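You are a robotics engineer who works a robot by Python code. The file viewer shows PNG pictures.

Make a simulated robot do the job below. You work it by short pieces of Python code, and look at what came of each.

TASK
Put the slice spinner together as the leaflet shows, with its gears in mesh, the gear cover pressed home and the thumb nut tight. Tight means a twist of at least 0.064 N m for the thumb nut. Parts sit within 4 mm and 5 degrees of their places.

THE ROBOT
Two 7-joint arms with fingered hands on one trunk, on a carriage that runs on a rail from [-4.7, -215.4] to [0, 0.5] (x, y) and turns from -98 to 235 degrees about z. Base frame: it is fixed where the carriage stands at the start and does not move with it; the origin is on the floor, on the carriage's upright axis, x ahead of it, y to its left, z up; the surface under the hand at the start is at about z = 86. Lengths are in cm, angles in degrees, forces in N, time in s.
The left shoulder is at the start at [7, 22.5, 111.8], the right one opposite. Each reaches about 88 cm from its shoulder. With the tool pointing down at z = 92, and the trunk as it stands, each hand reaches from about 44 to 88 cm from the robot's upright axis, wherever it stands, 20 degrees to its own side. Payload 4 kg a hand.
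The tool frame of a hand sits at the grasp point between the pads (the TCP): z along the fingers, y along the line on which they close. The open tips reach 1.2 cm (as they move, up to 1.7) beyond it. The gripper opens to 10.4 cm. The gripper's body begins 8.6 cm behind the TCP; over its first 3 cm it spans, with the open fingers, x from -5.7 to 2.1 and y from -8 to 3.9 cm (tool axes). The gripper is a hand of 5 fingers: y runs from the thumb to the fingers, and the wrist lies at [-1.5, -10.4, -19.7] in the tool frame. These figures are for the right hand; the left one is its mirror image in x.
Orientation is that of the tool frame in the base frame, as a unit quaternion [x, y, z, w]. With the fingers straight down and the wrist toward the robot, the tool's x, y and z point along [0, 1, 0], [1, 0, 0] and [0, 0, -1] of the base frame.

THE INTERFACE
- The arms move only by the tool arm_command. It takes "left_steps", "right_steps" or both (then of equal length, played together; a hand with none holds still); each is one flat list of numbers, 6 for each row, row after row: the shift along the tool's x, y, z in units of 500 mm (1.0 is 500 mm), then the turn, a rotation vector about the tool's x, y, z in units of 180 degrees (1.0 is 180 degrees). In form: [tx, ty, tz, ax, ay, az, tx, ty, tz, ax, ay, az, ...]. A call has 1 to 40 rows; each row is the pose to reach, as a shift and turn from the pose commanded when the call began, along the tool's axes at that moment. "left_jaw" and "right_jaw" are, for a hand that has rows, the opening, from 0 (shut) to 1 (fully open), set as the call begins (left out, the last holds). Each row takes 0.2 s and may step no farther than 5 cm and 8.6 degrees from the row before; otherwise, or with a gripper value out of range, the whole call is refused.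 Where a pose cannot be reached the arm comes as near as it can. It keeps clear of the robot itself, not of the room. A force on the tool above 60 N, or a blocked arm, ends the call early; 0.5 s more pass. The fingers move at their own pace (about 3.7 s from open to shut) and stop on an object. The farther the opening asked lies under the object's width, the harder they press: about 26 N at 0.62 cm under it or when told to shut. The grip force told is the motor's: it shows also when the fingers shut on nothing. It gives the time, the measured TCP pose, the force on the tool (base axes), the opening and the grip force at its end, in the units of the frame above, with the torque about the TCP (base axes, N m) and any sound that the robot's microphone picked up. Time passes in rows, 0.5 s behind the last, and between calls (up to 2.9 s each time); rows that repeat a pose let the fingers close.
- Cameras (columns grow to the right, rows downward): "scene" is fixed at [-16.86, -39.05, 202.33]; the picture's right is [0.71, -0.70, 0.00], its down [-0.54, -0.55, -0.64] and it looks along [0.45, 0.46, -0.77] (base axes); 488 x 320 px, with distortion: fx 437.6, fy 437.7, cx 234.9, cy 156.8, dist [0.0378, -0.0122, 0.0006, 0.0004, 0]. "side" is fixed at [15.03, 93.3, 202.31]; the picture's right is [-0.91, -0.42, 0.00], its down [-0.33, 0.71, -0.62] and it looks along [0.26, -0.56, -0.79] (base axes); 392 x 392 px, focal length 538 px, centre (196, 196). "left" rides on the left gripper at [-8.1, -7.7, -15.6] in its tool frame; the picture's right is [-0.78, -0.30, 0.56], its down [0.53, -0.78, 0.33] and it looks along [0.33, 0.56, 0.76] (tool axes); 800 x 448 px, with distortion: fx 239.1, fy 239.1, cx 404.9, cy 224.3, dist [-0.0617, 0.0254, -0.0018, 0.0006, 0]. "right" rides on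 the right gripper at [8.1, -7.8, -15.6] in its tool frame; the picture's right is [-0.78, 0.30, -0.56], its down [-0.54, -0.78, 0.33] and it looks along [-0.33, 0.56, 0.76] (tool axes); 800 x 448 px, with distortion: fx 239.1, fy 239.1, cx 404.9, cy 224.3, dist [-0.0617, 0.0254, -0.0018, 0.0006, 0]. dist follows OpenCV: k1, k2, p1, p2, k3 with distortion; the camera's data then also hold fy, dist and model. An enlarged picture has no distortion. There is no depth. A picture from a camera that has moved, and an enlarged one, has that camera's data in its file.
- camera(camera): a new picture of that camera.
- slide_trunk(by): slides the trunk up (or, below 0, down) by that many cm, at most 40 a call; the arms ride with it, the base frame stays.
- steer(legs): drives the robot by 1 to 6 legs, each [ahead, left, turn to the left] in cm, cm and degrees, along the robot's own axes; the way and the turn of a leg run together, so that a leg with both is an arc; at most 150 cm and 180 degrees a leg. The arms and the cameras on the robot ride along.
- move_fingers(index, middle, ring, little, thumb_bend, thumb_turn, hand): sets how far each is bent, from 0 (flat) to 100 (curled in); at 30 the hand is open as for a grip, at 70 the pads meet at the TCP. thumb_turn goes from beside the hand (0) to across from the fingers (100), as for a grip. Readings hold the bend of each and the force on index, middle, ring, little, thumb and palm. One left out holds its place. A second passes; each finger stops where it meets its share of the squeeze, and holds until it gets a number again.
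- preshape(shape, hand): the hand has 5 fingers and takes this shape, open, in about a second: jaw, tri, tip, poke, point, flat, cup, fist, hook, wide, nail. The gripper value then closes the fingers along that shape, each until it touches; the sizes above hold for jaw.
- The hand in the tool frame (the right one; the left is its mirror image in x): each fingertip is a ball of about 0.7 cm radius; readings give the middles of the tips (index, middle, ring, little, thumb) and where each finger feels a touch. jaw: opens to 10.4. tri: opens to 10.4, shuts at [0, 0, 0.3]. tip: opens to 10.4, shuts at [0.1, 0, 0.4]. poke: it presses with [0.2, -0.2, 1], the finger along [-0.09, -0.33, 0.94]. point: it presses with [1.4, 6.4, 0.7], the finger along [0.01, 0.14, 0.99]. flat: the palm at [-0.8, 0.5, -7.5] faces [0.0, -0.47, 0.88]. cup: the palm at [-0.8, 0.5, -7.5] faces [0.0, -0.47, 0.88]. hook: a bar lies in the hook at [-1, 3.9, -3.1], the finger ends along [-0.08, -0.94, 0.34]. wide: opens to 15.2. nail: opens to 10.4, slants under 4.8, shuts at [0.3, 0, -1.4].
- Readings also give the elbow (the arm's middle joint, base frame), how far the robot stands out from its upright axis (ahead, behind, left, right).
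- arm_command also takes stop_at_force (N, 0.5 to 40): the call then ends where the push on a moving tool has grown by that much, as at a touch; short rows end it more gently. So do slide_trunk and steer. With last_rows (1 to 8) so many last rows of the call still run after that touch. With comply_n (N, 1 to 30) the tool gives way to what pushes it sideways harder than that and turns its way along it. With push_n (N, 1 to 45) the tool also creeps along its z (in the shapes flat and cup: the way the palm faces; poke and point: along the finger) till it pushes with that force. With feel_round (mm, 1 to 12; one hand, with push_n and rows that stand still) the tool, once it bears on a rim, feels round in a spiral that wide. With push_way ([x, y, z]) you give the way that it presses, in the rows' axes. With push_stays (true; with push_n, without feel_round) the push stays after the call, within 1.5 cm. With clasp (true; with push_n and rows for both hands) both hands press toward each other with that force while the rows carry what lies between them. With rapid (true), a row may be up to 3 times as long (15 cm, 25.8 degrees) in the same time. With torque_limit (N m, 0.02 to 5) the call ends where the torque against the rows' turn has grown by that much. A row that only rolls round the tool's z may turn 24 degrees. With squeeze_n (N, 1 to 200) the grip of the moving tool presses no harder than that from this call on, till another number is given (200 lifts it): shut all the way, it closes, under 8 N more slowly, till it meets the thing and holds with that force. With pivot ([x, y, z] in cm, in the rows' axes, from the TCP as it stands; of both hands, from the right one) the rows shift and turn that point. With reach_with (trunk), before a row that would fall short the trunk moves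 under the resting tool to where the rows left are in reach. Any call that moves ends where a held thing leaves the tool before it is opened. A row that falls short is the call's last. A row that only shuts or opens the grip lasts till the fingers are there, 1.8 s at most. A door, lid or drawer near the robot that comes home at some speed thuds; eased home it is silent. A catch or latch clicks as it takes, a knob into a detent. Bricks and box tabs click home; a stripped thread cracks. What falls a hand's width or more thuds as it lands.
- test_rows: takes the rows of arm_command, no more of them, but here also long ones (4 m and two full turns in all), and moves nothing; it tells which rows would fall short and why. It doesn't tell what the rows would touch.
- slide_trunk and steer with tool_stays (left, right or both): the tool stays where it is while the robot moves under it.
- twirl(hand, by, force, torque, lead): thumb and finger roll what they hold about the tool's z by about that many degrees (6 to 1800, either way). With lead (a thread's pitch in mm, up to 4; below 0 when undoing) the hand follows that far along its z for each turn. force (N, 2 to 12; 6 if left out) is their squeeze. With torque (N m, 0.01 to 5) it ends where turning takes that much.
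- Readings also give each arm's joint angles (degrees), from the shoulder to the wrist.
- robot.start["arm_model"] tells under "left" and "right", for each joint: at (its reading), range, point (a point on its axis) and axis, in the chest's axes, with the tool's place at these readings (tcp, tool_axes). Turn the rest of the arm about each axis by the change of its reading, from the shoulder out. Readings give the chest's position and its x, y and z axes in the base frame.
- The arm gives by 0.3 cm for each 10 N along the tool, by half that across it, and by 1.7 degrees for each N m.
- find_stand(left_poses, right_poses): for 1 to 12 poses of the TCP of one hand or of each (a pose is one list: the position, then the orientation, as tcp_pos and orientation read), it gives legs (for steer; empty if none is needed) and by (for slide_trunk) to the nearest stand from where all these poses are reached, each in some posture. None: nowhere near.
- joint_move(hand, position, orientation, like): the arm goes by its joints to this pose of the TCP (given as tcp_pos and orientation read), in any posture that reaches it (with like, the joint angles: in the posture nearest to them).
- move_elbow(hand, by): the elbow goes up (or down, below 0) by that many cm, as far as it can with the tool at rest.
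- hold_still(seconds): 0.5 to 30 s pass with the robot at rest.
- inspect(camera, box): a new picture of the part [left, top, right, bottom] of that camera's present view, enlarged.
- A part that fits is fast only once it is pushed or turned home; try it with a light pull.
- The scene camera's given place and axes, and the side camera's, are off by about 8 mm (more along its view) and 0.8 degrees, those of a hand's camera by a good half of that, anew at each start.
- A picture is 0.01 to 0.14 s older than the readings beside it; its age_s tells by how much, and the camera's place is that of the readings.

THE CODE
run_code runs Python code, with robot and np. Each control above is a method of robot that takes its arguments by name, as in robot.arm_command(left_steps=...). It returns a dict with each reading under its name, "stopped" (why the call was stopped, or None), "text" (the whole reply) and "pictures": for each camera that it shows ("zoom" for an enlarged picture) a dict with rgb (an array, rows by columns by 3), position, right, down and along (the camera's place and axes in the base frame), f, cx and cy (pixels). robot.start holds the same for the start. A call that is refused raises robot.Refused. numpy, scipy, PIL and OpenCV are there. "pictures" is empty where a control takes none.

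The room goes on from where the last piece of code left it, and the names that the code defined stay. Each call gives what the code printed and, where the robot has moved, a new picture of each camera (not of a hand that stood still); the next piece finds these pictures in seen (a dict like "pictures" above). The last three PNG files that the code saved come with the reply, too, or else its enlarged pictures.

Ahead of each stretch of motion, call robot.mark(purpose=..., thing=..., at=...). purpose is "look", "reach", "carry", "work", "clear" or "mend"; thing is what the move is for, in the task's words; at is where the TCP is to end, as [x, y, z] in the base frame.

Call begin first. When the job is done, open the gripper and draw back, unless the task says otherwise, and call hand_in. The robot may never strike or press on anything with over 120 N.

Request:
begin()

```text
The code runs in /workdir/runs/start0.
time_s: 0.0
left_tcp_pos: [39.3, 40.8, 115.69]
left_orientation: [0.707, 0.707, 0.0, -0.001]
left_ft_force: [-0.6, 0.2, -0.4]
left_moment: [-0.01, -0.01, -0.01]
left_finger_gap: 10.36
left_grip_force: 0.0
left_shape: jaw
left_bend: [30.0, 30.0, 30.0, 30.0, 30.0, 97.0]
left_finger forces: [0.0, 0.0, 0.0, 0.0, 0.0, 0.0]
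left_fingertips: [[-0.56, 5.75, 0.32], [1.09, 5.85, 0.41], [2.82, 5.98, 0.02], [4.25, 5.68, -1.83], [-0.05, -5.88, 0.18]]
left_joint angles: [11.4, 94.4, 33.5, 117.2, 97.1, -95.1, 29.7]
left_elbow: [7.92, 56.27, 115.73]
right_tcp_pos: [63.72, -0.9, 112.87]
right_orientation: [0.707, 0.707, 0.0, 0.001]
right_ft_force: [-0.4, 0.3, -0.1]
right_moment: [-0.01, 0.03, 0.03]
right_finger_gap: 10.37
right_grip_force: 0.1
right_shape: jaw
right_bend: [30.0, 30.0, 30.0, 30.0, 30.0, 97.0]
right_finger forces: [0.0, 0.0, 0.0, 0.1, 0.0, 0.1]
right_fingertips: [[0.62, 5.84, 0.34], [-1.18, 5.85, 0.42], [-2.83, 5.9, 0.06], [-4.33, 5.69, -1.96], [-0.01, -5.91, 0.19]]
right_joint angles: [102.9, 13.2, -72.1, 75.6, -115.8, 94.9, -122.5]
right_elbow: [39.64, -28.42, 120.19]
trunk travel left (down, up): [-61.3, 32.7]
robot x, y, heading: [-0.05, -0.24, -0.2]
stands out: [71.4, 22.8, 63.1, 237.7]
chest position: [0.08, -0.04, 111.8]
chest axes: [[1.0, 0.0, 0.0], [0.0, 1.0, 0.0], [0.0, 0.0, 1.0]]
at 0 s; pictures: scene, right, left, side
```

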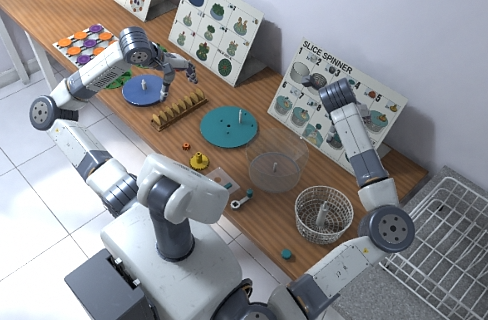

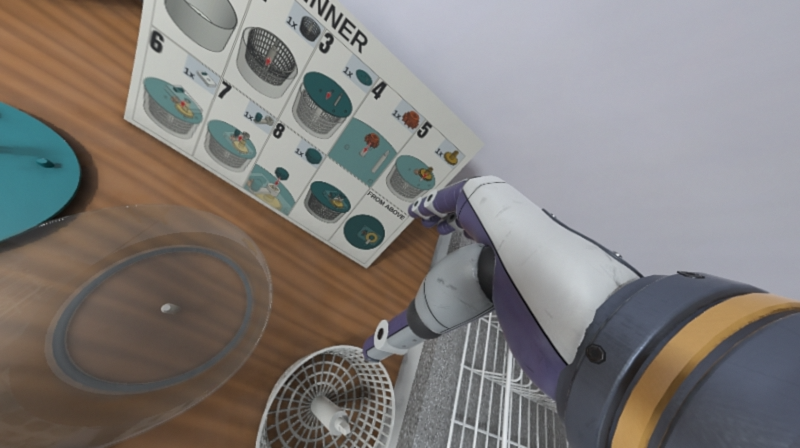

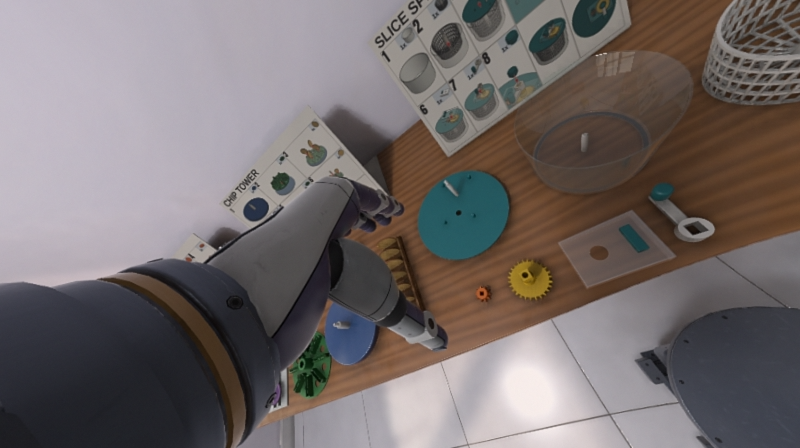

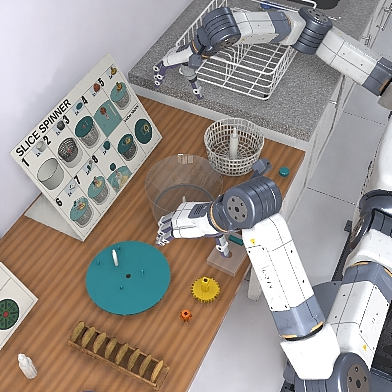

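```python
from PIL import Image
import cv2
print(robot.start.keys())
for k,p in robot.start['pictures'].items():
    print(k,{a:(b if a!='rgb' else b.shape) for a,b in p.items()})
def zoom(cam,box,name=None):
    r=robot.inspect(camera=cam,box=box)
    p=r['pictures']['zoom']
    if name: Image.fromarray(p['rgb']).save(name)
    return p
z1=zoom('right',[110,0,490,270],'a.png')
z2=zoom('side',[5,50,170,245],'b.png')
z3=zoom('left',[360,0,640,160],'c.png')
print({a:(b if a!='rgb' else b.shape) for a,b in z1.items()})
print(robot.start['arm_model'])
```

```text
dict_keys(['stopped', 'text', 'time_s', 'left_tcp_pos', 'left_orientation', 'left_ft_force', 'left_moment', 'left_finger_gap', 'left_grip_force', 'left_shape', 'left_bend', 'left_finger forces', 'left_fingertips', 'left_joint angles', 'left_elbow', 'right_tcp_pos', 'right_orientation', 'right_ft_force', 'right_moment', 'right_finger_gap', 'right_grip_force', 'right_shape', 'right_bend', 'right_finger forces', 'right_fingertips', 'right_joint angles', 'right_elbow', 'trunk travel left (down, up)', 'robot x, y, heading', 'stands out', 'chest position', 'chest axes', 'pictures', 'arm_model'])
scene {'position': array([-16.86, -39.05, 202.33]), 'right': array([ 0.7133, -0.7009,  0.    ]), 'down': array([-0.5377, -0.5472, -0.6415]), 'along': array([ 0.4496,  0.4576, -0.7671]), 'f': 437.6, 'cx': 234.9, 'cy': 156.8, 'fy': 437.7, 'dist': array([ 0.0378, -0.0122,  0.0006,  0.0004,  0.    ]), 'model': 'radial', 'age_s': 0.029, 'rgb': (320, 488, 3)}
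right {'position': array([ 56.01,   7.24, 128.28]), 'right': array([ 0.2966, -0.7754,  0.5575]), 'down': array([-0.7765, -0.5356, -0.3318]), 'along': array([ 0.5558, -0.3344, -0.761 ]), 'f': 239.1, 'cx': 404.9, 'cy': 224.3, 'fy': 239.1, 'dist': array([-0.0617,  0.0254, -0.0018,  0.0006,  0.    ]), 'model': 'radial', 'age_s': 0.042, 'rgb': (448, 800, 3)}
left {'position': array([ 31.73,  32.63, 131.34]), 'right': array([-0.2964, -0.7764, -0.5561]), 'down': array([-0.7768,  0.5348, -0.3324]), 'along': array([ 0.5556,  0.3335, -0.7617]), 'f': 239.1, 'cx': 404.9, 'cy': 224.3, 'fy': 239.1, 'dist': array([-0.0617,  0.0254, -0.0018,  0.0006,  0.    ]), 'model': 'radial', 'age_s': 0.042, 'rgb': (448, 800, 3)}
side {'position': array([ 15.03,  93.3 , 202.31]), 'right': array([-0.9074, -0.4202,  0.    ]), 'down': array([-0.3306,  0.7141, -0.6171]), 'along': array([ 0.2593, -0.56  , -0.7869]), 'f': 538.5, 'cx': 196.0, 'cy': 196.0, 'age_s': 0.038, 'rgb': (392, 392, 3)}
{'position': array([ 56.01,   7.24, 128.28]), 'right': array([ 0.2966, -0.7754,  0.5575]), 'down': array([-0.7765, -0.5356, -0.3318]), 'along': array([ 0.5558, -0.3344, -0.761 ]), 'f': 382.8, 'cx': 574.1, 'cy': 370.9, 'age_s': 0.042, 'rgb': (448, 800, 3)}
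{'left': {'at': [11.44, 94.38, 33.46, 117.17, 97.11, -95.14, 29.65], 'range': [[-66.0, 170.0], [-23.0, 147.0], [-147.0, 147.0], [2.0, 144.0], [-164.0, 164.0], [-115.0, 115.0], [-172.0, 172.0]], 'point': [[7.0, 15.5, 0.0], [7.0, 22.5, 0.0], [6.84, 32.67, 0.76], [7.9, 56.32, 3.95], [15.05, 53.01, 10.8], [28.92, 42.28, 23.69], [32.23, 42.28, 19.3]], 'axis': [[0.0, -1.0, 0.0], [0.9801, 0.0, 0.1984], [0.0152, -0.9971, -0.0749], [0.7054, 0.0637, -0.7059], [-0.6374, 0.4928, -0.5924], [-0.395, -0.869, -0.2978], [-0.6019, -0.0001, 0.7986]], 'slides': [False, False, False, False, False, False, False], 'tcp': [39.36, 40.79, 3.96], 'tool_axes': [[-0.0001, 1.0, 0.0001], [1.0, 0.0001, 0.0001], [0.0001, 0.0001, -1.0]]}, 'right': {'at': [102.91, 13.18, -72.15, 75.57, -115.78, 94.93, -122.48], 'range': [[-66.0, 170.0], [-23.0, 147.0], [-147.0, 147.0], [2.0, 144.0], [-164.0, 164.0], [-115.0, 115.0], [-172.0, 172.0]], 'point': [[7.0, -15.5, 0.0], [7.0, -22.5, 0.0], [16.68, -24.83, 2.22], [39.55, -28.4, 8.09], [45.16, -20.7, 12.34], [53.32, -2.4, 20.84], [56.64, -2.41, 16.45]], 'axis': [[0.0, -1.0, 0.0], [0.2235, 0.0, -0.9747], [0.949, -0.2281, 0.2176], [-0.2809, -0.2985, 0.9122], [0.3751, 0.8407, 0.3906], [-0.6733, 0.5367, -0.5085], [0.6025, -0.0004, -0.7981]], 'slides': [False, False, False, False, False, False, False], 'tcp': [63.78, -0.91, 1.12], 'tool_axes': [[0.0, 1.0, -0.0005], [1.0, 0.0, 0.0009], [0.0009, -0.0005, -1.0]]}}
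at 0 s; pictures: a.png, b.png, c.png
```

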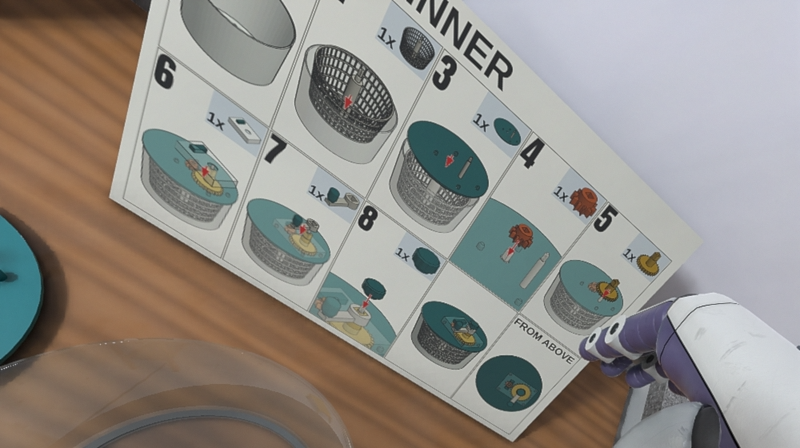

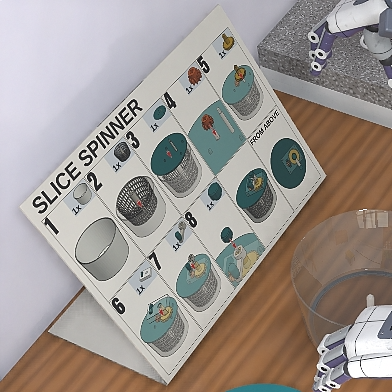

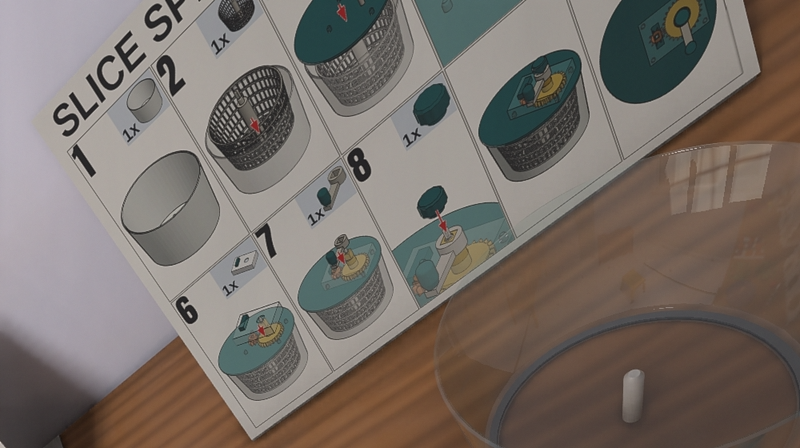

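```python
z1=zoom('right',[225,10,385,130],'a.png')
z2=zoom('right',[325,100,475,205],'b.png')
z3=zoom('right',[135,60,275,175],'c.png')
```

```text
at 0 s; pictures: a.png, b.png, c.png
```

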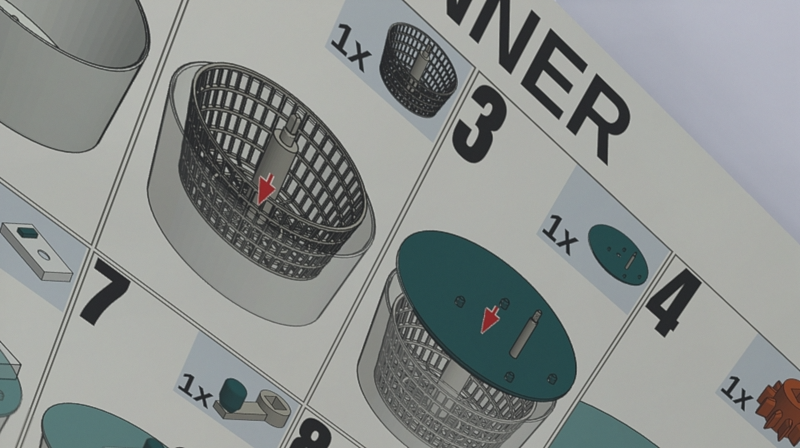

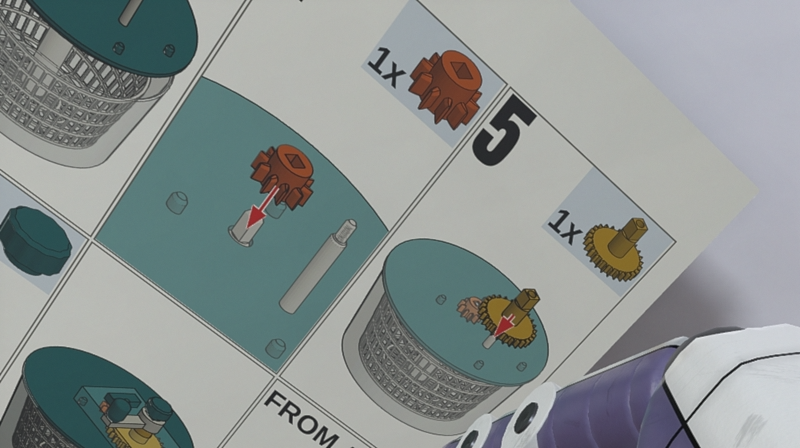

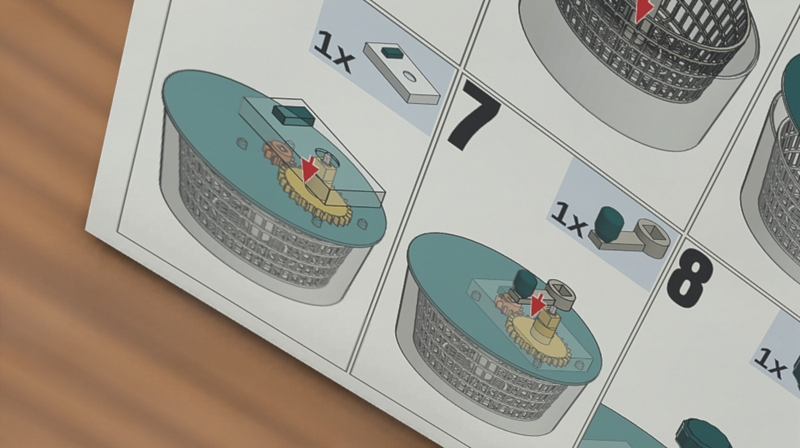

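```python
z1=zoom('right',[235,140,365,225],'a.png')
z2=zoom('right',[300,180,420,255],'b.png')
z3=zoom('left',[500,0,630,75],'c.png')
```

```text
at 0 s; pictures: a.png, b.png, c.png
```

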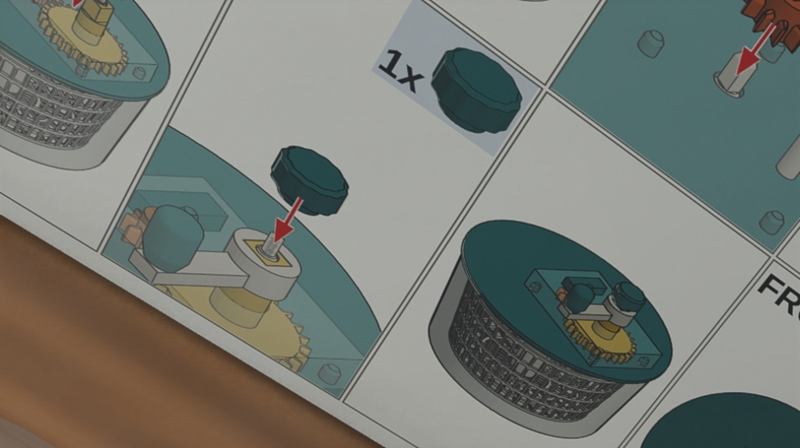

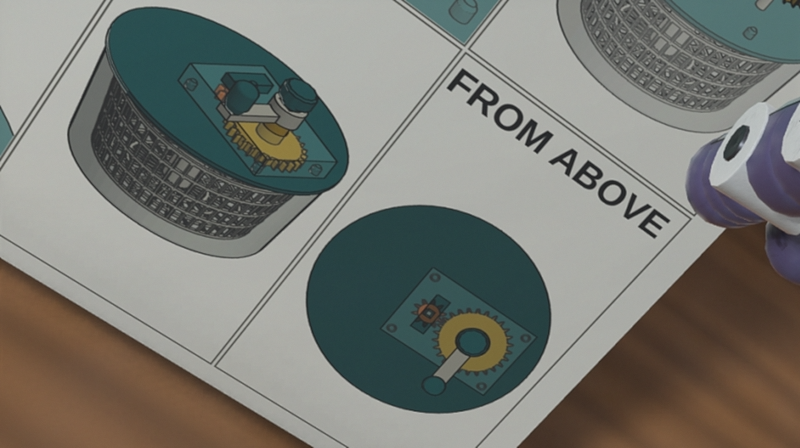

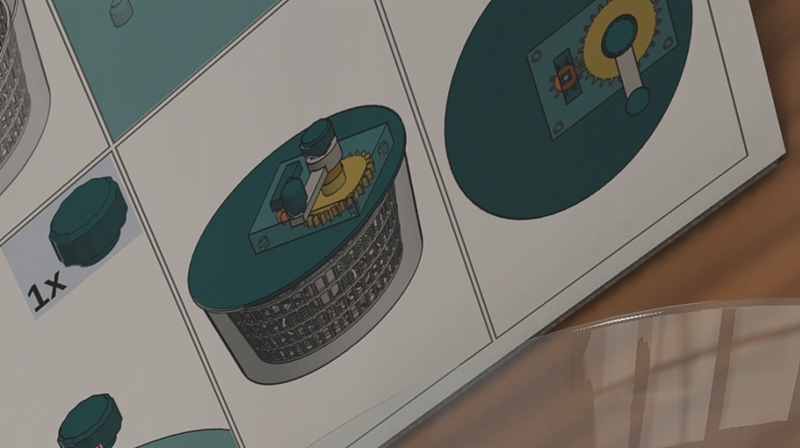

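```python
z1=zoom('left',[400,165,540,265],'a.png')
z2=zoom('left',[460,245,580,315],'b.png')
z3=zoom('left',[550,175,730,295],'c.png')
```

```text
at 0 s; pictures: a.png, b.png, c.png
```

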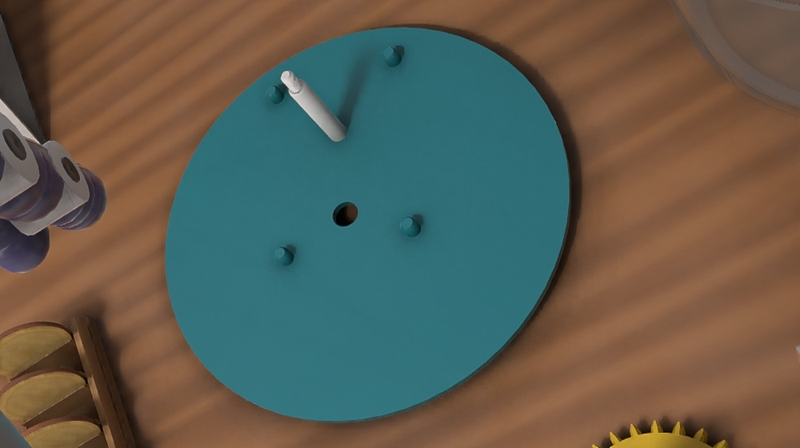

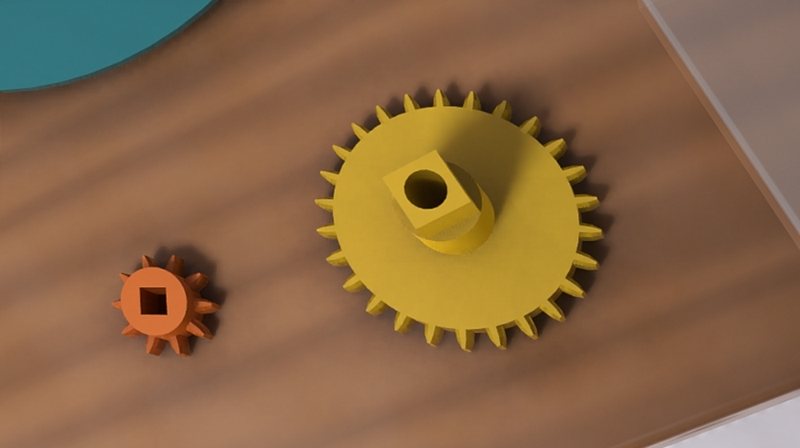

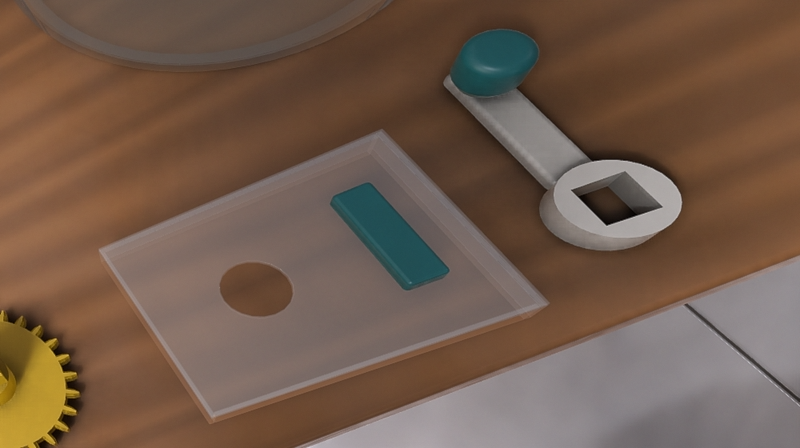

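```python
z1=zoom('right',[240,330,420,448],'a.png')
z2=zoom('scene',[170,95,370,270],'b.png')
z3=zoom('side',[190,105,300,215],'c.png')
```

```text
at 0 s; pictures: a.png, b.png, c.png
```

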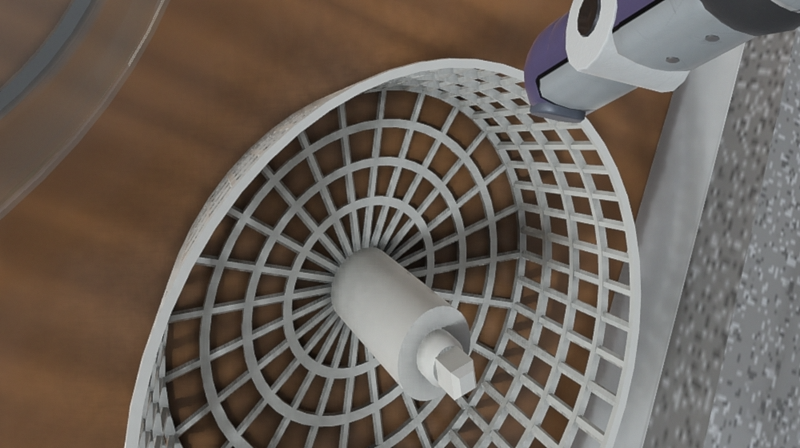

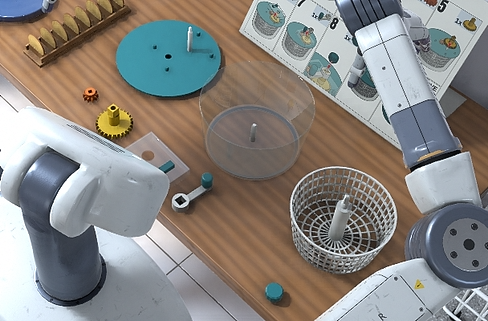

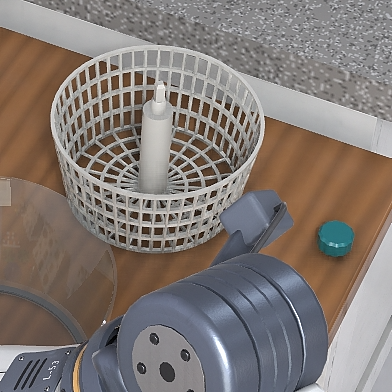

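```python
z1=zoom('left',[500,20,720,210],'a.png')
z2=zoom('side',[75,225,180,330],'b.png')
z3=zoom('side',[165,225,265,325],'c.png')
```

```text
at 0 s; pictures: a.png, b.png, c.png
```

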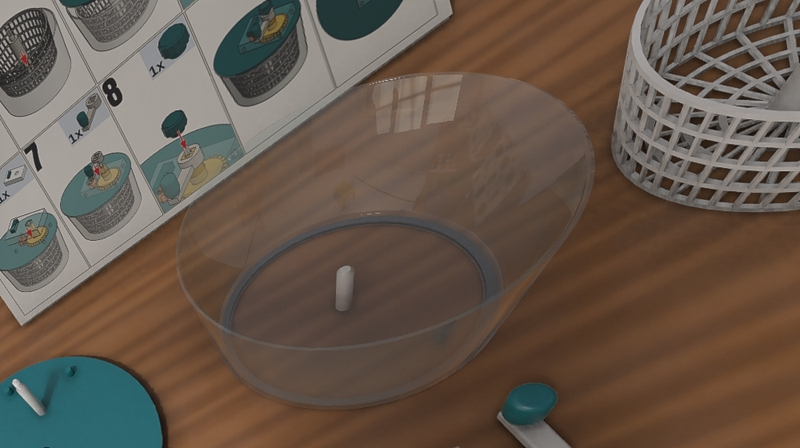

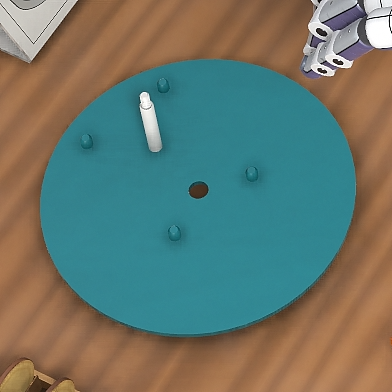

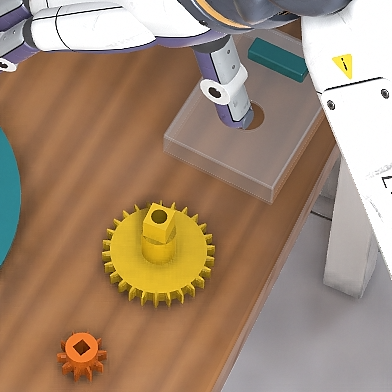

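```python
from scipy.spatial.transform import Rotation as Rot
from scipy.optimize import least_squares
np.set_printoptions(precision=3,suppress=True,linewidth=160)
def camR(p): return np.array([p['right'],p['down'],p['along']],float).T
def ray(p,u,v):
    if 'dist' in p and p.get('dist') is not None:
        K=np.array([[p['f'],0,p['cx']],[0,p.get('fy',p['f']),p['cy']],[0,0,1]])
        x=cv2.undistortPointsIter(np.array([[[u,v]]],float),K,np.array(p['dist'],float),None,None,(3,100,1e-9))[0,0]
    else: x=[(u-p['cx'])/p['f'],(v-p['cy'])/p['f']]
    d=camR(p)@np.array([x[0],x[1],1.]); return np.array(p['position'],float),d/np.linalg.norm(d)
def proj(p,X):
    X=np.atleast_2d(np.array(X,float)); c=(X-np.array(p['position']))@camR(p)
    x=c[:,0]/c[:,2]; y=c[:,1]/c[:,2]
    if 'dist' in p and p.get('dist') is not None:
        k1,k2,p1,p2,k3=p['dist']; r2=x*x+y*y; s=1+k1*r2+k2*r2**2+k3*r2**3
        x,y=x*s+2*p1*x*y+p2*(r2+2*x*x),y*s+p1*(r2+2*y*y)+2*p2*x*y
    return np.stack([p['f']*x+p['cx'],p.get('fy',p['f'])*y+p['cy']],1)
def onz(p,u,v,z):
    o,d=ray(p,u,v); return o+d*(z-o[2])/d[2]
def tri(obs):
    A=np.zeros((3,3));b=np.zeros(3);rs=[]
    for p,u,v in obs:
        o,d=ray(p,u,v);M=np.eye(3)-np.outer(d,d);A+=M;b+=M@o;rs.append((o,M))
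    X=np.linalg.solve(A,b); return X,np.array([np.linalg.norm(M@(X-o)) for o,M in rs])
P={}
P['L_lid']=zoom('left',[400,165,540,265]); P['S_lid']=zoom('side',[75,225,180,330])
P['L_gear']=zoom('left',[460,245,580,315]); P['S_gear']=zoom('side',[165,225,265,325])
P['L_cov']=zoom('left',[550,175,730,295]); P['L_bowl']=zoom('left',[500,20,720,210])
P['R_bask']=zoom('right',[240,330,420,448]); P['S_bask']=zoom('side',[190,105,300,215])
P['C_lid']=zoom('scene',[188,100,269,153],'a.png')
P['C_gear']=zoom('scene',[170,138,280,212],'b.png')
P['C_bask']=zoom('scene',[260,180,390,266],'c.png')
print(tri([(P['L_lid'],345,214),(P['S_lid'],198.5,190)]))
print(tri([(P['L_lid'],288,75),(P['S_lid'],144.5,95)]))
print(tri([(P['L_gear'],426,189),(P['S_gear'],159.5,216)]))
print(tri([(P['L_gear'],153.5,301),(P['S_gear'],81.5,347)]))
print(tri([(P['R_bask'],461,381),(P['S_bask'],160.5,86)]))
```

```text
(array([58.696, 39.735, 85.667]), array([0.575, 0.575]))
(array([62.848, 37.957, 92.119]), array([0.55, 0.55]))
(array([40.182, 34.604, 88.723]), array([0.536, 0.536]))
(array([41.424, 43.067, 85.572]), array([0.498, 0.498]))
(array([50.25 , -9.455, 95.231]), array([0.334, 0.334]))
at 0 s; pictures: a.png, b.png, c.png
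```

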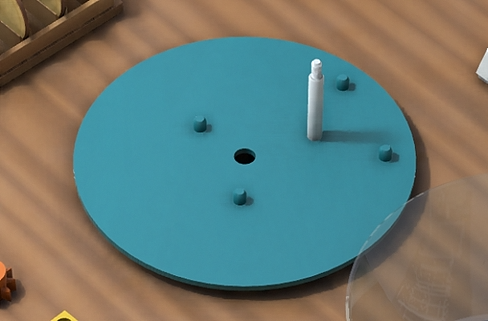

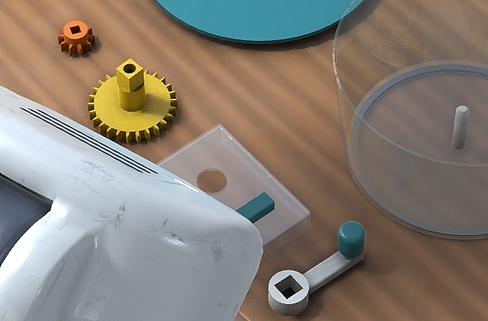

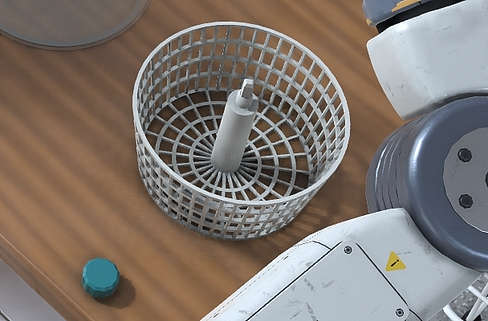

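```python
P['R_bowl']=zoom('right',[30,190,290,410],'a.png')
P['R_lid']=zoom('right',[0,95,150,245],'b.png')
P['C_leaf']=zoom('scene',[255,30,415,175],'c.png')
P['R_leaf']=zoom('right',[110,0,490,270]);P['S_leaf']=zoom('side',[5,50,170,245]);P['L_leaf']=zoom('left',[360,0,640,160])
```

```text
at 0 s; pictures: a.png, b.png, c.png
```

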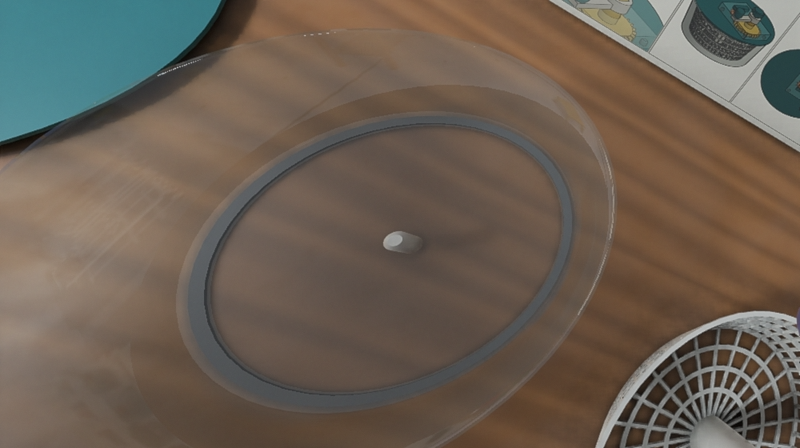

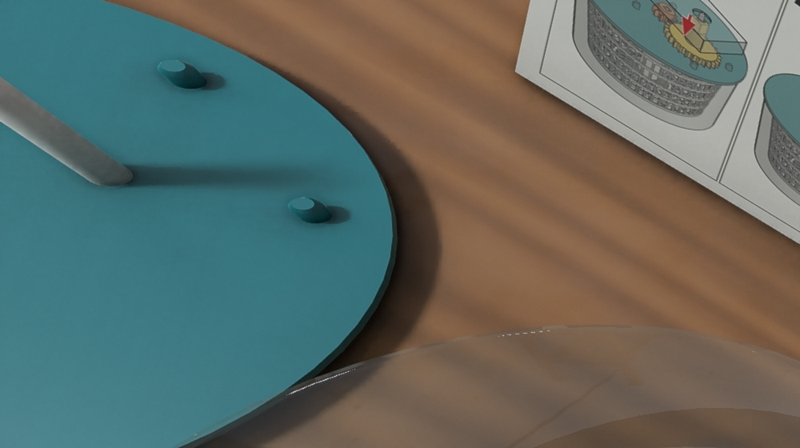

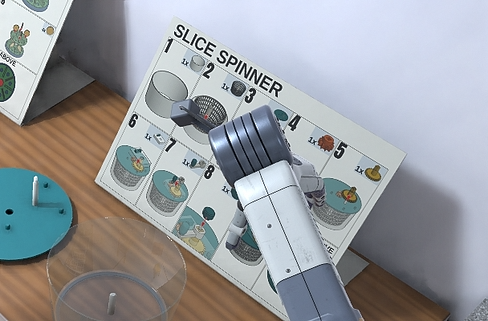

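```python
CN={'L':'left','R':'right','S':'side','C':'scene'}
for k in P: P[k]['cam']=CN[k[0]]
CORR={c:np.zeros(6) for c in CN.values()}
def cor(p,C=None):
    c=(C or CORR)[p['cam']]; R=camR(p); U,_,Vt=np.linalg.svd(R); R=U@Vt
    q=dict(p); q['position']=np.array(p['position'])+R@c[:3]
    R2=R@Rot.from_rotvec(np.radians(c[3:])).as_matrix()
    q['right'],q['down'],q['along']=R2.T; return q
OBS={
'lidhole':[('L_lid',345,214),('S_lid',198.5,190),('C_lid',244.5,156.5)],
'posttop':[('L_lid',287,75),('S_lid',144.5,95),('C_lid',317,62)],
'pegA':[('L_lid',271,90),('S_lid',86,138),('C_lid',343,77),('R_lid',170,66)],
'pegB':[('L_lid',390,50),('S_lid',163,81),('C_lid',385.5,148),('R_lid',301,203)],
'pegC':[('L_lid',281,252),('S_lid',174,229),('C_lid',199.5,119)],
'pegD':[('L_lid',407,222),('S_lid',251.5,170),('C_lid',239,192)],
'biggear':[('L_gear',426,189),('S_gear',159.5,216),('C_gear',129.5,68.5)],
'smallgear':[('L_gear',153.5,301),('S_gear',81.5,347),('C_gear',75.5,30)],
'shafttop':[('R_bask',461,381),('S_bask',160.5,86),('C_bask',248,82)],
'bowlpin':[('L_bowl',346,269),('C_gear',462,109),('R_bowl',394,240)],
'crankhub':[('L_cov',617,198),('C_gear',288.5,286)],
'coverhole':[('L_cov',256,289),('C_gear',211.5,180.5)],
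'covc1':[('L_cov',99,250),('C_gear',220,124),('S_gear',164,136)],
'covc2':[('L_cov',383,129),('C_gear',311,212)],
'covc4':[('L_cov',212,421),('S_gear',273,185)],
'nut':[('C_bask',99,273),('S_bask',336,233)],
'leafBL':[('R_leaf',109,196),('S_leaf',167,384),('L_leaf',252,439),('C_leaf',95,180)],
'leafBR':[('R_leaf',514,441),('S_leaf',327,177),('L_leaf',760,72)],
'leafTR':[('R_leaf',704,243),('S_leaf',220,5),('C_leaf',406,153)],
'leafTL':[('S_leaf',20,207),('L_leaf',34,118),('C_leaf',176,17)],
}
SIG={'left':[.3,.3,.4,.3,.3,.3],'right':[.3,.3,.4,.3,.3,.3],'side':[.5,.5,.9,.5,.5,.5],'scene':[.5,.5,.9,.5,.5,.5]}
KNOWN={}
NF={'left':239.1,'right':239.1,'side':538.5,'scene':437.6}
def bundle(show=True):
    global PT
    cams=list(CORR); names=list(OBS)
    x0=np.concatenate([CORR[c] for c in cams]+[ (tri([(cor(P[k]),u,v) for k,u,v in OBS[n]])[0] if len(OBS[n])>1 else np.array(KNOWN[n][0],float)) for n in names])
    def res(x,det=False):
        C={c:x[6*i:6*i+6] for i,c in enumerate(cams)}; X=x[24:].reshape(-1,3); r=[];cache={};D={}
        for n,Xi in zip(names,X):
            for k,u,v in OBS[n]:
                if k not in cache: cache[k]=cor(P[k],C)
                p=cache[k]; e=(proj(p,Xi)[0]-[u,v]); 
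                s=np.hypot(1.2,(0.03*p['f']/np.linalg.norm(Xi-p['position'])) if p['cam'] in('left','right') else 0)
                r+=list(e/s); D.setdefault(n,[]).append((k,np.round(e,1).tolist()))
            if n in KNOWN: r+=list((Xi-np.array(KNOWN[n][0]))/np.array(KNOWN[n][1]))
        for c in cams: r+=list(C[c]/SIG[c])
        return D if det else np.array(r)
    s=least_squares(res,x0,loss='soft_l1',f_scale=2)
    for i,c in enumerate(cams): CORR[c]=s.x[6*i:6*i+6]
    PT={n:X for n,X in zip(names,s.x[24:].reshape(-1,3))}
    cov=np.linalg.inv(s.jac.T@s.jac); sd=np.sqrt(np.diag(cov))
    if show:
        D=res(s.x,True)
        for i,c in enumerate(cams): print(c,CORR[c],'+-',sd[6*i:6*i+6].round(2))
        for i,n in enumerate(names):
            if show is True or n in show: print(n,PT[n].round(2),'+-',sd[24+3*i:27+3*i].round(2),D[n])
bundle()
```

```text
left [-0.081  0.162 -0.396  0.017 -0.002  0.133] +- [0.24 0.24 0.29 0.22 0.21 0.2 ]
right [-0.006 -0.12   0.354  0.006 -0.058  0.159] +- [0.24 0.25 0.33 0.24 0.22 0.19]
side [ 0.059 -0.086  0.425  0.457 -0.148 -0.155] +- [0.41 0.42 0.63 0.19 0.19 0.2 ]
scene [ 0.087  0.067  0.107 -0.631  0.341 -0.211] +- [0.4  0.44 0.65 0.19 0.18 0.21]
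lidhole [58.49 39.47 86.8 ] +- [0.33 0.29 0.46] [('L_lid', [0.1, -0.2]), ('S_lid', [0.1, 0.2]), ('C_lid', [-0.1, -0.1])]
posttop [62.75 37.73 92.99] +- [0.33 0.28 0.42] [('L_lid', [-0.4, -0.5]), ('S_lid', [0.2, 0.2]), ('C_lid', [-0.2, 0.4])]
pegA [66.91 39.52 87.55] +- [0.35 0.29 0.46] [('L_lid', [0.3, -0.1]), ('S_lid', [0.3, 0.1]), ('C_lid', [-0.4, 0.6]), ('R_lid', [0.2, -0.8])]
pegB [64.5  33.51 87.66] +- [0.34 0.28 0.45] [('L_lid', [-0.7, 0.2]), ('S_lid', [0.4, 0.1]), ('C_lid', [0.5, -0.4]), ('R_lid', [0.0, 0.4])]
pegC [58.18 43.   87.62] +- [0.33 0.29 0.46] [('L_lid', [-0.5, 0.1]), ('S_lid', [0.4, 0.1]), ('C_lid', [0.4, 0.1])]
pegD [55.78 37.07 87.63] +- [0.32 0.28 0.45] [('L_lid', [0.3, 0.5]), ('S_lid', [0.1, 0.1]), ('C_lid', [0.5, -0.5])]
biggear [40.   34.58 90.76] +- [0.28 0.27 0.42] [('L_gear', [0.4, 0.4]), ('S_gear', [-0.9, -0.3]), ('C_gear', [-0.1, -0.1])]
smallgear [41.26 42.79 87.4 ] +- [0.29 0.29 0.44] [('L_gear', [0.1, 0.1]), ('S_gear', [-0.3, -0.2]), ('C_gear', [-0.3, 0.1])]
shafttop [50.75 -8.47 97.42] +- [0.3 0.3 0.4] [('R_bask', [0.1, 0.1]), ('S_bask', [-0.5, -0.1]), ('C_bask', [-0.4, 0.3])]
bowlpin [55.38 14.33 90.61] +- [0.31 0.26 0.43] [('L_bowl', [-0.1, 0.4]), ('C_gear', [0.3, -0.5]), ('R_bowl', [0.2, 0.4])]
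crankhub [36.43 13.65 87.41] +- [0.28 0.27 0.43] [('L_cov', [0.0, 0.0]), ('C_gear', [0.0, -0.0])]
coverhole [38.63 24.08 87.9 ] +- [0.28 0.26 0.44] [('L_cov', [-0.0, -0.1]), ('C_gear', [-0.1, 0.0])]
covc1 [42.79 27.63 87.75] +- [0.29 0.26 0.44] [('L_cov', [0.3, 0.1]), ('C_gear', [-0.6, 0.2]), ('S_gear', [-0.7, -0.3])]
covc2 [41.94 16.92 87.81] +- [0.29 0.27 0.43] [('L_cov', [-0.0, -0.2]), ('C_gear', [-0.2, 0.2])]
covc4 [34.96 28.41 88.48] +- [0.28 0.27 0.49] [('L_cov', [-0.3, -0.4]), ('S_gear', [0.7, 0.2])]
nut [35.05 -8.47 87.68] +- [0.3  0.32 0.47] [('C_bask', [0.6, -0.4]), ('S_bask', [0.5, 0.5])]
leafBL [74.33 35.09 86.09] +- [0.39 0.3  0.48] [('R_leaf', [0.1, 0.2]), ('S_leaf', [0.5, 0.3]), ('L_leaf', [-0.9, -0.5]), ('C_leaf', [-0.2, 0.6])]
leafBR [73.42 -7.16 85.51] +- [0.46 0.42 0.62] [('R_leaf', [-0.9, -0.2]), ('S_leaf', [-1.8, -0.4]), ('L_leaf', [0.7, 0.1])]
leafTR [ 87.89  -7.23 112.1 ] +- [0.45 0.33 0.39] [('R_leaf', [-0.5, -0.2]), ('S_leaf', [0.3, -0.6]), ('C_leaf', [0.1, 0.1])]
leafTL [ 89.62  34.35 111.74] +- [0.46 0.29 0.38] [('S_leaf', [0.1, -0.5]), ('L_leaf', [0.2, 0.3]), ('C_leaf', [-0.1, -0.5])]
at 0 s; pictures: none, as the robot has not moved
```

```python
def Z(k,u,v,z): return onz(cor(P[k]),u,v,z)
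def circ_fit(obs,z0,fixz=None,c0=None):
    # obs: list of (key,u,v) points on a horizontal circle
    pts=np.array([Z(k,u,v,z0) for k,u,v in obs]); c=pts.mean(0) if c0 is None else np.array(c0)
    def r(x):
        z=x[3] if fixz is None else fixz
        return [np.linalg.norm(Z(k,u,v,z)[:2]-x[:2])-x[2] for k,u,v in obs]
    s=least_squares(r,[c[0],c[1],np.linalg.norm(pts[0,:2]-c[:2]),z0]); return s.x,np.abs(s.fun).max()
print('lid',circ_fit([('L_lid',165,250),('L_lid',400,27),('L_lid',569,180),('L_lid',330,421),('L_lid',500,344),('S_lid',40,205),('S_lid',210,59),('S_lid',356,185),('C_lid',73,160),('C_lid',245,37),('C_lid',415,160)],86.8))
print('basket rim outer',circ_fit([('S_bask',51,115),('S_bask',160,45),('S_bask',265,120),('C_bask',132,100),('C_bask',225,21),('C_bask',350,125),('R_bask',450,59),('R_bask',641,290),('R_bask',140,360)],95))
print('bowl rim',circ_fit([('L_bowl',177,255),('L_bowl',450,72),('L_bowl',594,160),('L_bowl',320,350),('R_bowl',370,29),('R_bowl',180,67),('R_bowl',616,200),('R_bowl',582,310),('C_leaf',47,275),('C_leaf',187,275),('C_leaf',115,218)],96))
print('bowl ring',circ_fit([('R_bowl',207,300),('R_bowl',440,124),('R_bowl',562,220),('R_bowl',330,393),('L_bowl',370,223),('L_bowl',485,285),('L_bowl',232,320)],86))
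z=PT['smallgear'][2]
print('small sq',[Z('L_gear',u,v,z).round(2) for u,v in[(140,287),(166,288),(167,315),(141,314)]])
print('small hub',circ_fit([('L_gear',120,300),('L_gear',153,267),('L_gear',188,302),('L_gear',156,335)],z,z))
z=PT['biggear'][2]
print('big sq',[Z('L_gear',u,v,z).round(2) for u,v in[(382,178),(436,150),(471,200),(416,229)]])
print('big bore',circ_fit([('L_gear',404,189),('L_gear',426,169),('L_gear',448,189),('L_gear',426,209)],z,z))
print('big disc',circ_fit([('L_gear',333,215),('L_gear',450,106),('L_gear',580,225),('L_gear',460,329),('S_gear',111,252),('S_gear',206,252),('C_gear',95,103),('C_gear',169,103)],86.5))
z=PT['crankhub'][2]
print('crank sq',[Z('L_cov',u,v,z).round(2) for u,v in[(571,190),(625,171),(663,207),(607,226)]])
print('crank hub',circ_fit([('L_cov',553,195),('L_cov',612,160),('L_cov',682,202),('L_cov',622,238)],z,z))
z=PT['coverhole'][2]
print('cov',[Z('L_cov',u,v,z).round(2) for u,v in[(99,250),(383,129),(549,305),(212,421)]])
print('covhole',circ_fit([('L_cov',219,285),('L_cov',252,262),('L_cov',294,294),('L_cov',260,317)],z,z))
print('grip', tri([(cor(P['L_cov']),333,198),(cor(P['S_gear']),248,46)]),tri([(cor(P['L_cov']),370,182),(cor(P['S_gear']),255,37)]),tri([(cor(P['L_cov']),370,182),(cor(P['C_gear']),275,200)]))
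print('knob',tri([(cor(P['L_cov']),503,52),(cor(P['C_gear']),351,230)]))
z=PT['nut'][2]
print('nut',circ_fit([('C_bask',81,273),('C_bask',118,273),('C_bask',99,258),('S_bask',318,233),('S_bask',354,233),('S_bask',336,220)],z,z))
z=PT['shafttop'][2]
print('shaft sq',[Z('R_bask',u,v,z).round(2) for u,v in[(448,376),(470,360),(476,385),(455,401)]])
```

```text
lid (array([58.495, 39.473, 10.255, 86.825]), np.float64(0.1190884952313862))
basket rim outer (array([50.736, -8.558,  8.461, 93.728]), np.float64(0.06114773427232123))
bowl rim (array([55.439, 14.284,  9.914, 96.483]), np.float64(0.09506067142189423))
bowl ring (array([55.363, 14.294,  7.71 , 85.753]), np.float64(0.06532104957267748))
small sq [array([41.78, 42.96, 87.4 ]), array([41.43, 42.29, 87.4 ]), array([40.76, 42.63, 87.4 ]), array([41.1, 43.3, 87.4])]
small hub (array([41.27 , 42.787,  0.969, 87.404]), np.float64(0.015352325046299242))
big sq [array([40.72, 35.33, 90.76]), array([40.74, 33.87, 90.76]), array([39.33, 33.84, 90.76]), array([39.28, 35.3 , 90.76])]
big bore (array([40.021, 34.585,  0.497, 90.764]), np.float64(5.556681113566553e-05))
big disc (array([39.967, 34.568,  2.935, 87.012]), np.float64(0.07395585967259466))
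crank sq [array([37.26, 14.33, 87.41]), array([37.1 , 12.85, 87.41]), array([35.61, 13.01, 87.41]), array([35.76, 14.5 , 87.41])]
crank hub (array([36.431, 13.684,  1.446, 87.408]), np.float64(0.0066192730959535595))
cov [array([42.76, 27.65, 87.9 ]), array([41.92, 16.95, 87.9 ]), array([34.2 , 17.64, 87.9 ]), array([34.99, 28.36, 87.9 ])]
covhole (array([38.628, 24.091,  1.14 , 87.902]), np.float64(0.015956439989193827))
grip (array([40.064, 20.479, 89.951]), array([0.051, 0.051])) (array([40.209, 18.887, 88.794]), array([0.027, 0.027])) (array([40.181, 18.937, 89.004]), array([0.044, 0.044]))
knob (array([42.121, 13.048, 89.298]), array([0.024, 0.024]))
nut (array([35.033, -8.514,  1.394, 87.682]), np.float64(0.12241064582240413))
shaft sq [array([50.78, -7.99, 97.42]), array([51.26, -8.52, 97.42]), array([50.75, -8.99, 97.42]), array([50.29, -8.49, 97.42])]
at 0 s; pictures: none, as the robot has not moved
```

```python
zoom('side',[145,35,220,110],'a.png');zoom('side',[150,190,240,265],'b.png');zoom('scene',[150,45,215,105],'c.png')
print(robot.start['text'])
print([m for m in dir(robot) if not m.startswith('_')])
```

```text
time_s: 0.0
left_tcp_pos: [39.3, 40.8, 115.69]
left_orientation: [0.707, 0.707, 0.0, -0.001]
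left_ft_force: [-0.6, 0.2, -0.4]
left_moment: [-0.01, -0.01, -0.01]
left_finger_gap: 10.36
left_grip_force: 0.0
left_shape: jaw
left_bend: [30.0, 30.0, 30.0, 30.0, 30.0, 97.0]
left_finger forces: [0.0, 0.0, 0.0, 0.0, 0.0, 0.0]
left_fingertips: [[-0.56, 5.75, 0.32], [1.09, 5.85, 0.41], [2.82, 5.98, 0.02], [4.25, 5.68, -1.83], [-0.05, -5.88, 0.18]]
left_joint angles: [11.4, 94.4, 33.5, 117.2, 97.1, -95.1, 29.7]
left_elbow: [7.92, 56.27, 115.73]
right_tcp_pos: [63.72, -0.9, 112.87]
right_orientation: [0.707, 0.707, 0.0, 0.001]
right_ft_force: [-0.4, 0.3, -0.1]
right_moment: [-0.01, 0.03, 0.03]
right_finger_gap: 10.37
right_grip_force: 0.1
right_shape: jaw
right_bend: [30.0, 30.0, 30.0, 30.0, 30.0, 97.0]
right_finger forces: [0.0, 0.0, 0.0, 0.1, 0.0, 0.1]
right_fingertips: [[0.62, 5.84, 0.34], [-1.18, 5.85, 0.42], [-2.83, 5.9, 0.06], [-4.33, 5.69, -1.96], [-0.01, -5.91, 0.19]]
right_joint angles: [102.9, 13.2, -72.1, 75.6, -115.8, 94.9, -122.5]
right_elbow: [39.64, -28.42, 120.19]
trunk travel left (down, up): [-61.3, 32.7]
robot x, y, heading: [-0.05, -0.24, -0.2]
stands out: [71.4, 22.8, 63.1, 237.7]
chest position: [0.08, -0.04, 111.8]
chest axes: [[1.0, 0.0, 0.0], [0.0, 1.0, 0.0], [0.0, 0.0, 1.0]]
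['Refused', 'start']
at 0 s; pictures: a.png, b.png, c.png
```

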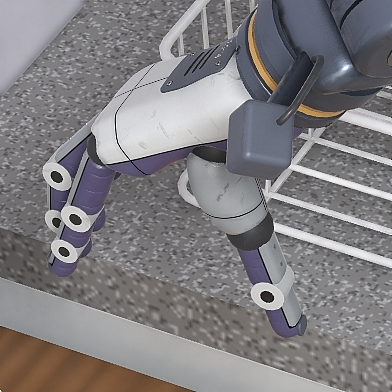

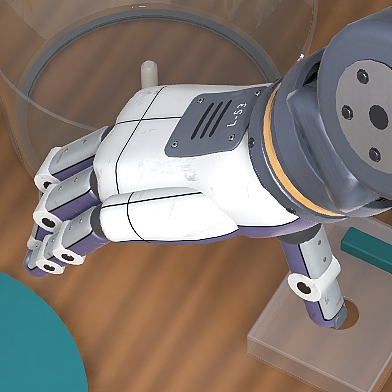

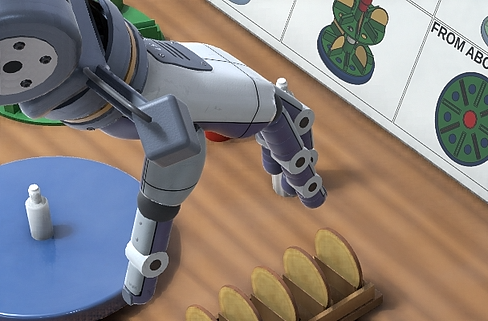

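```python
P['R_f']=zoom('right',[370,170,503,245],'a.png');P['R_t']=zoom('right',[330,300,463,375],'b.png');P['L_bask']=zoom('left',[690,0,800,110],'c.png')
for k in P: P[k]['cam']=CN[k[0]]
```

```text
at 0 s; pictures: a.png, b.png, c.png
```

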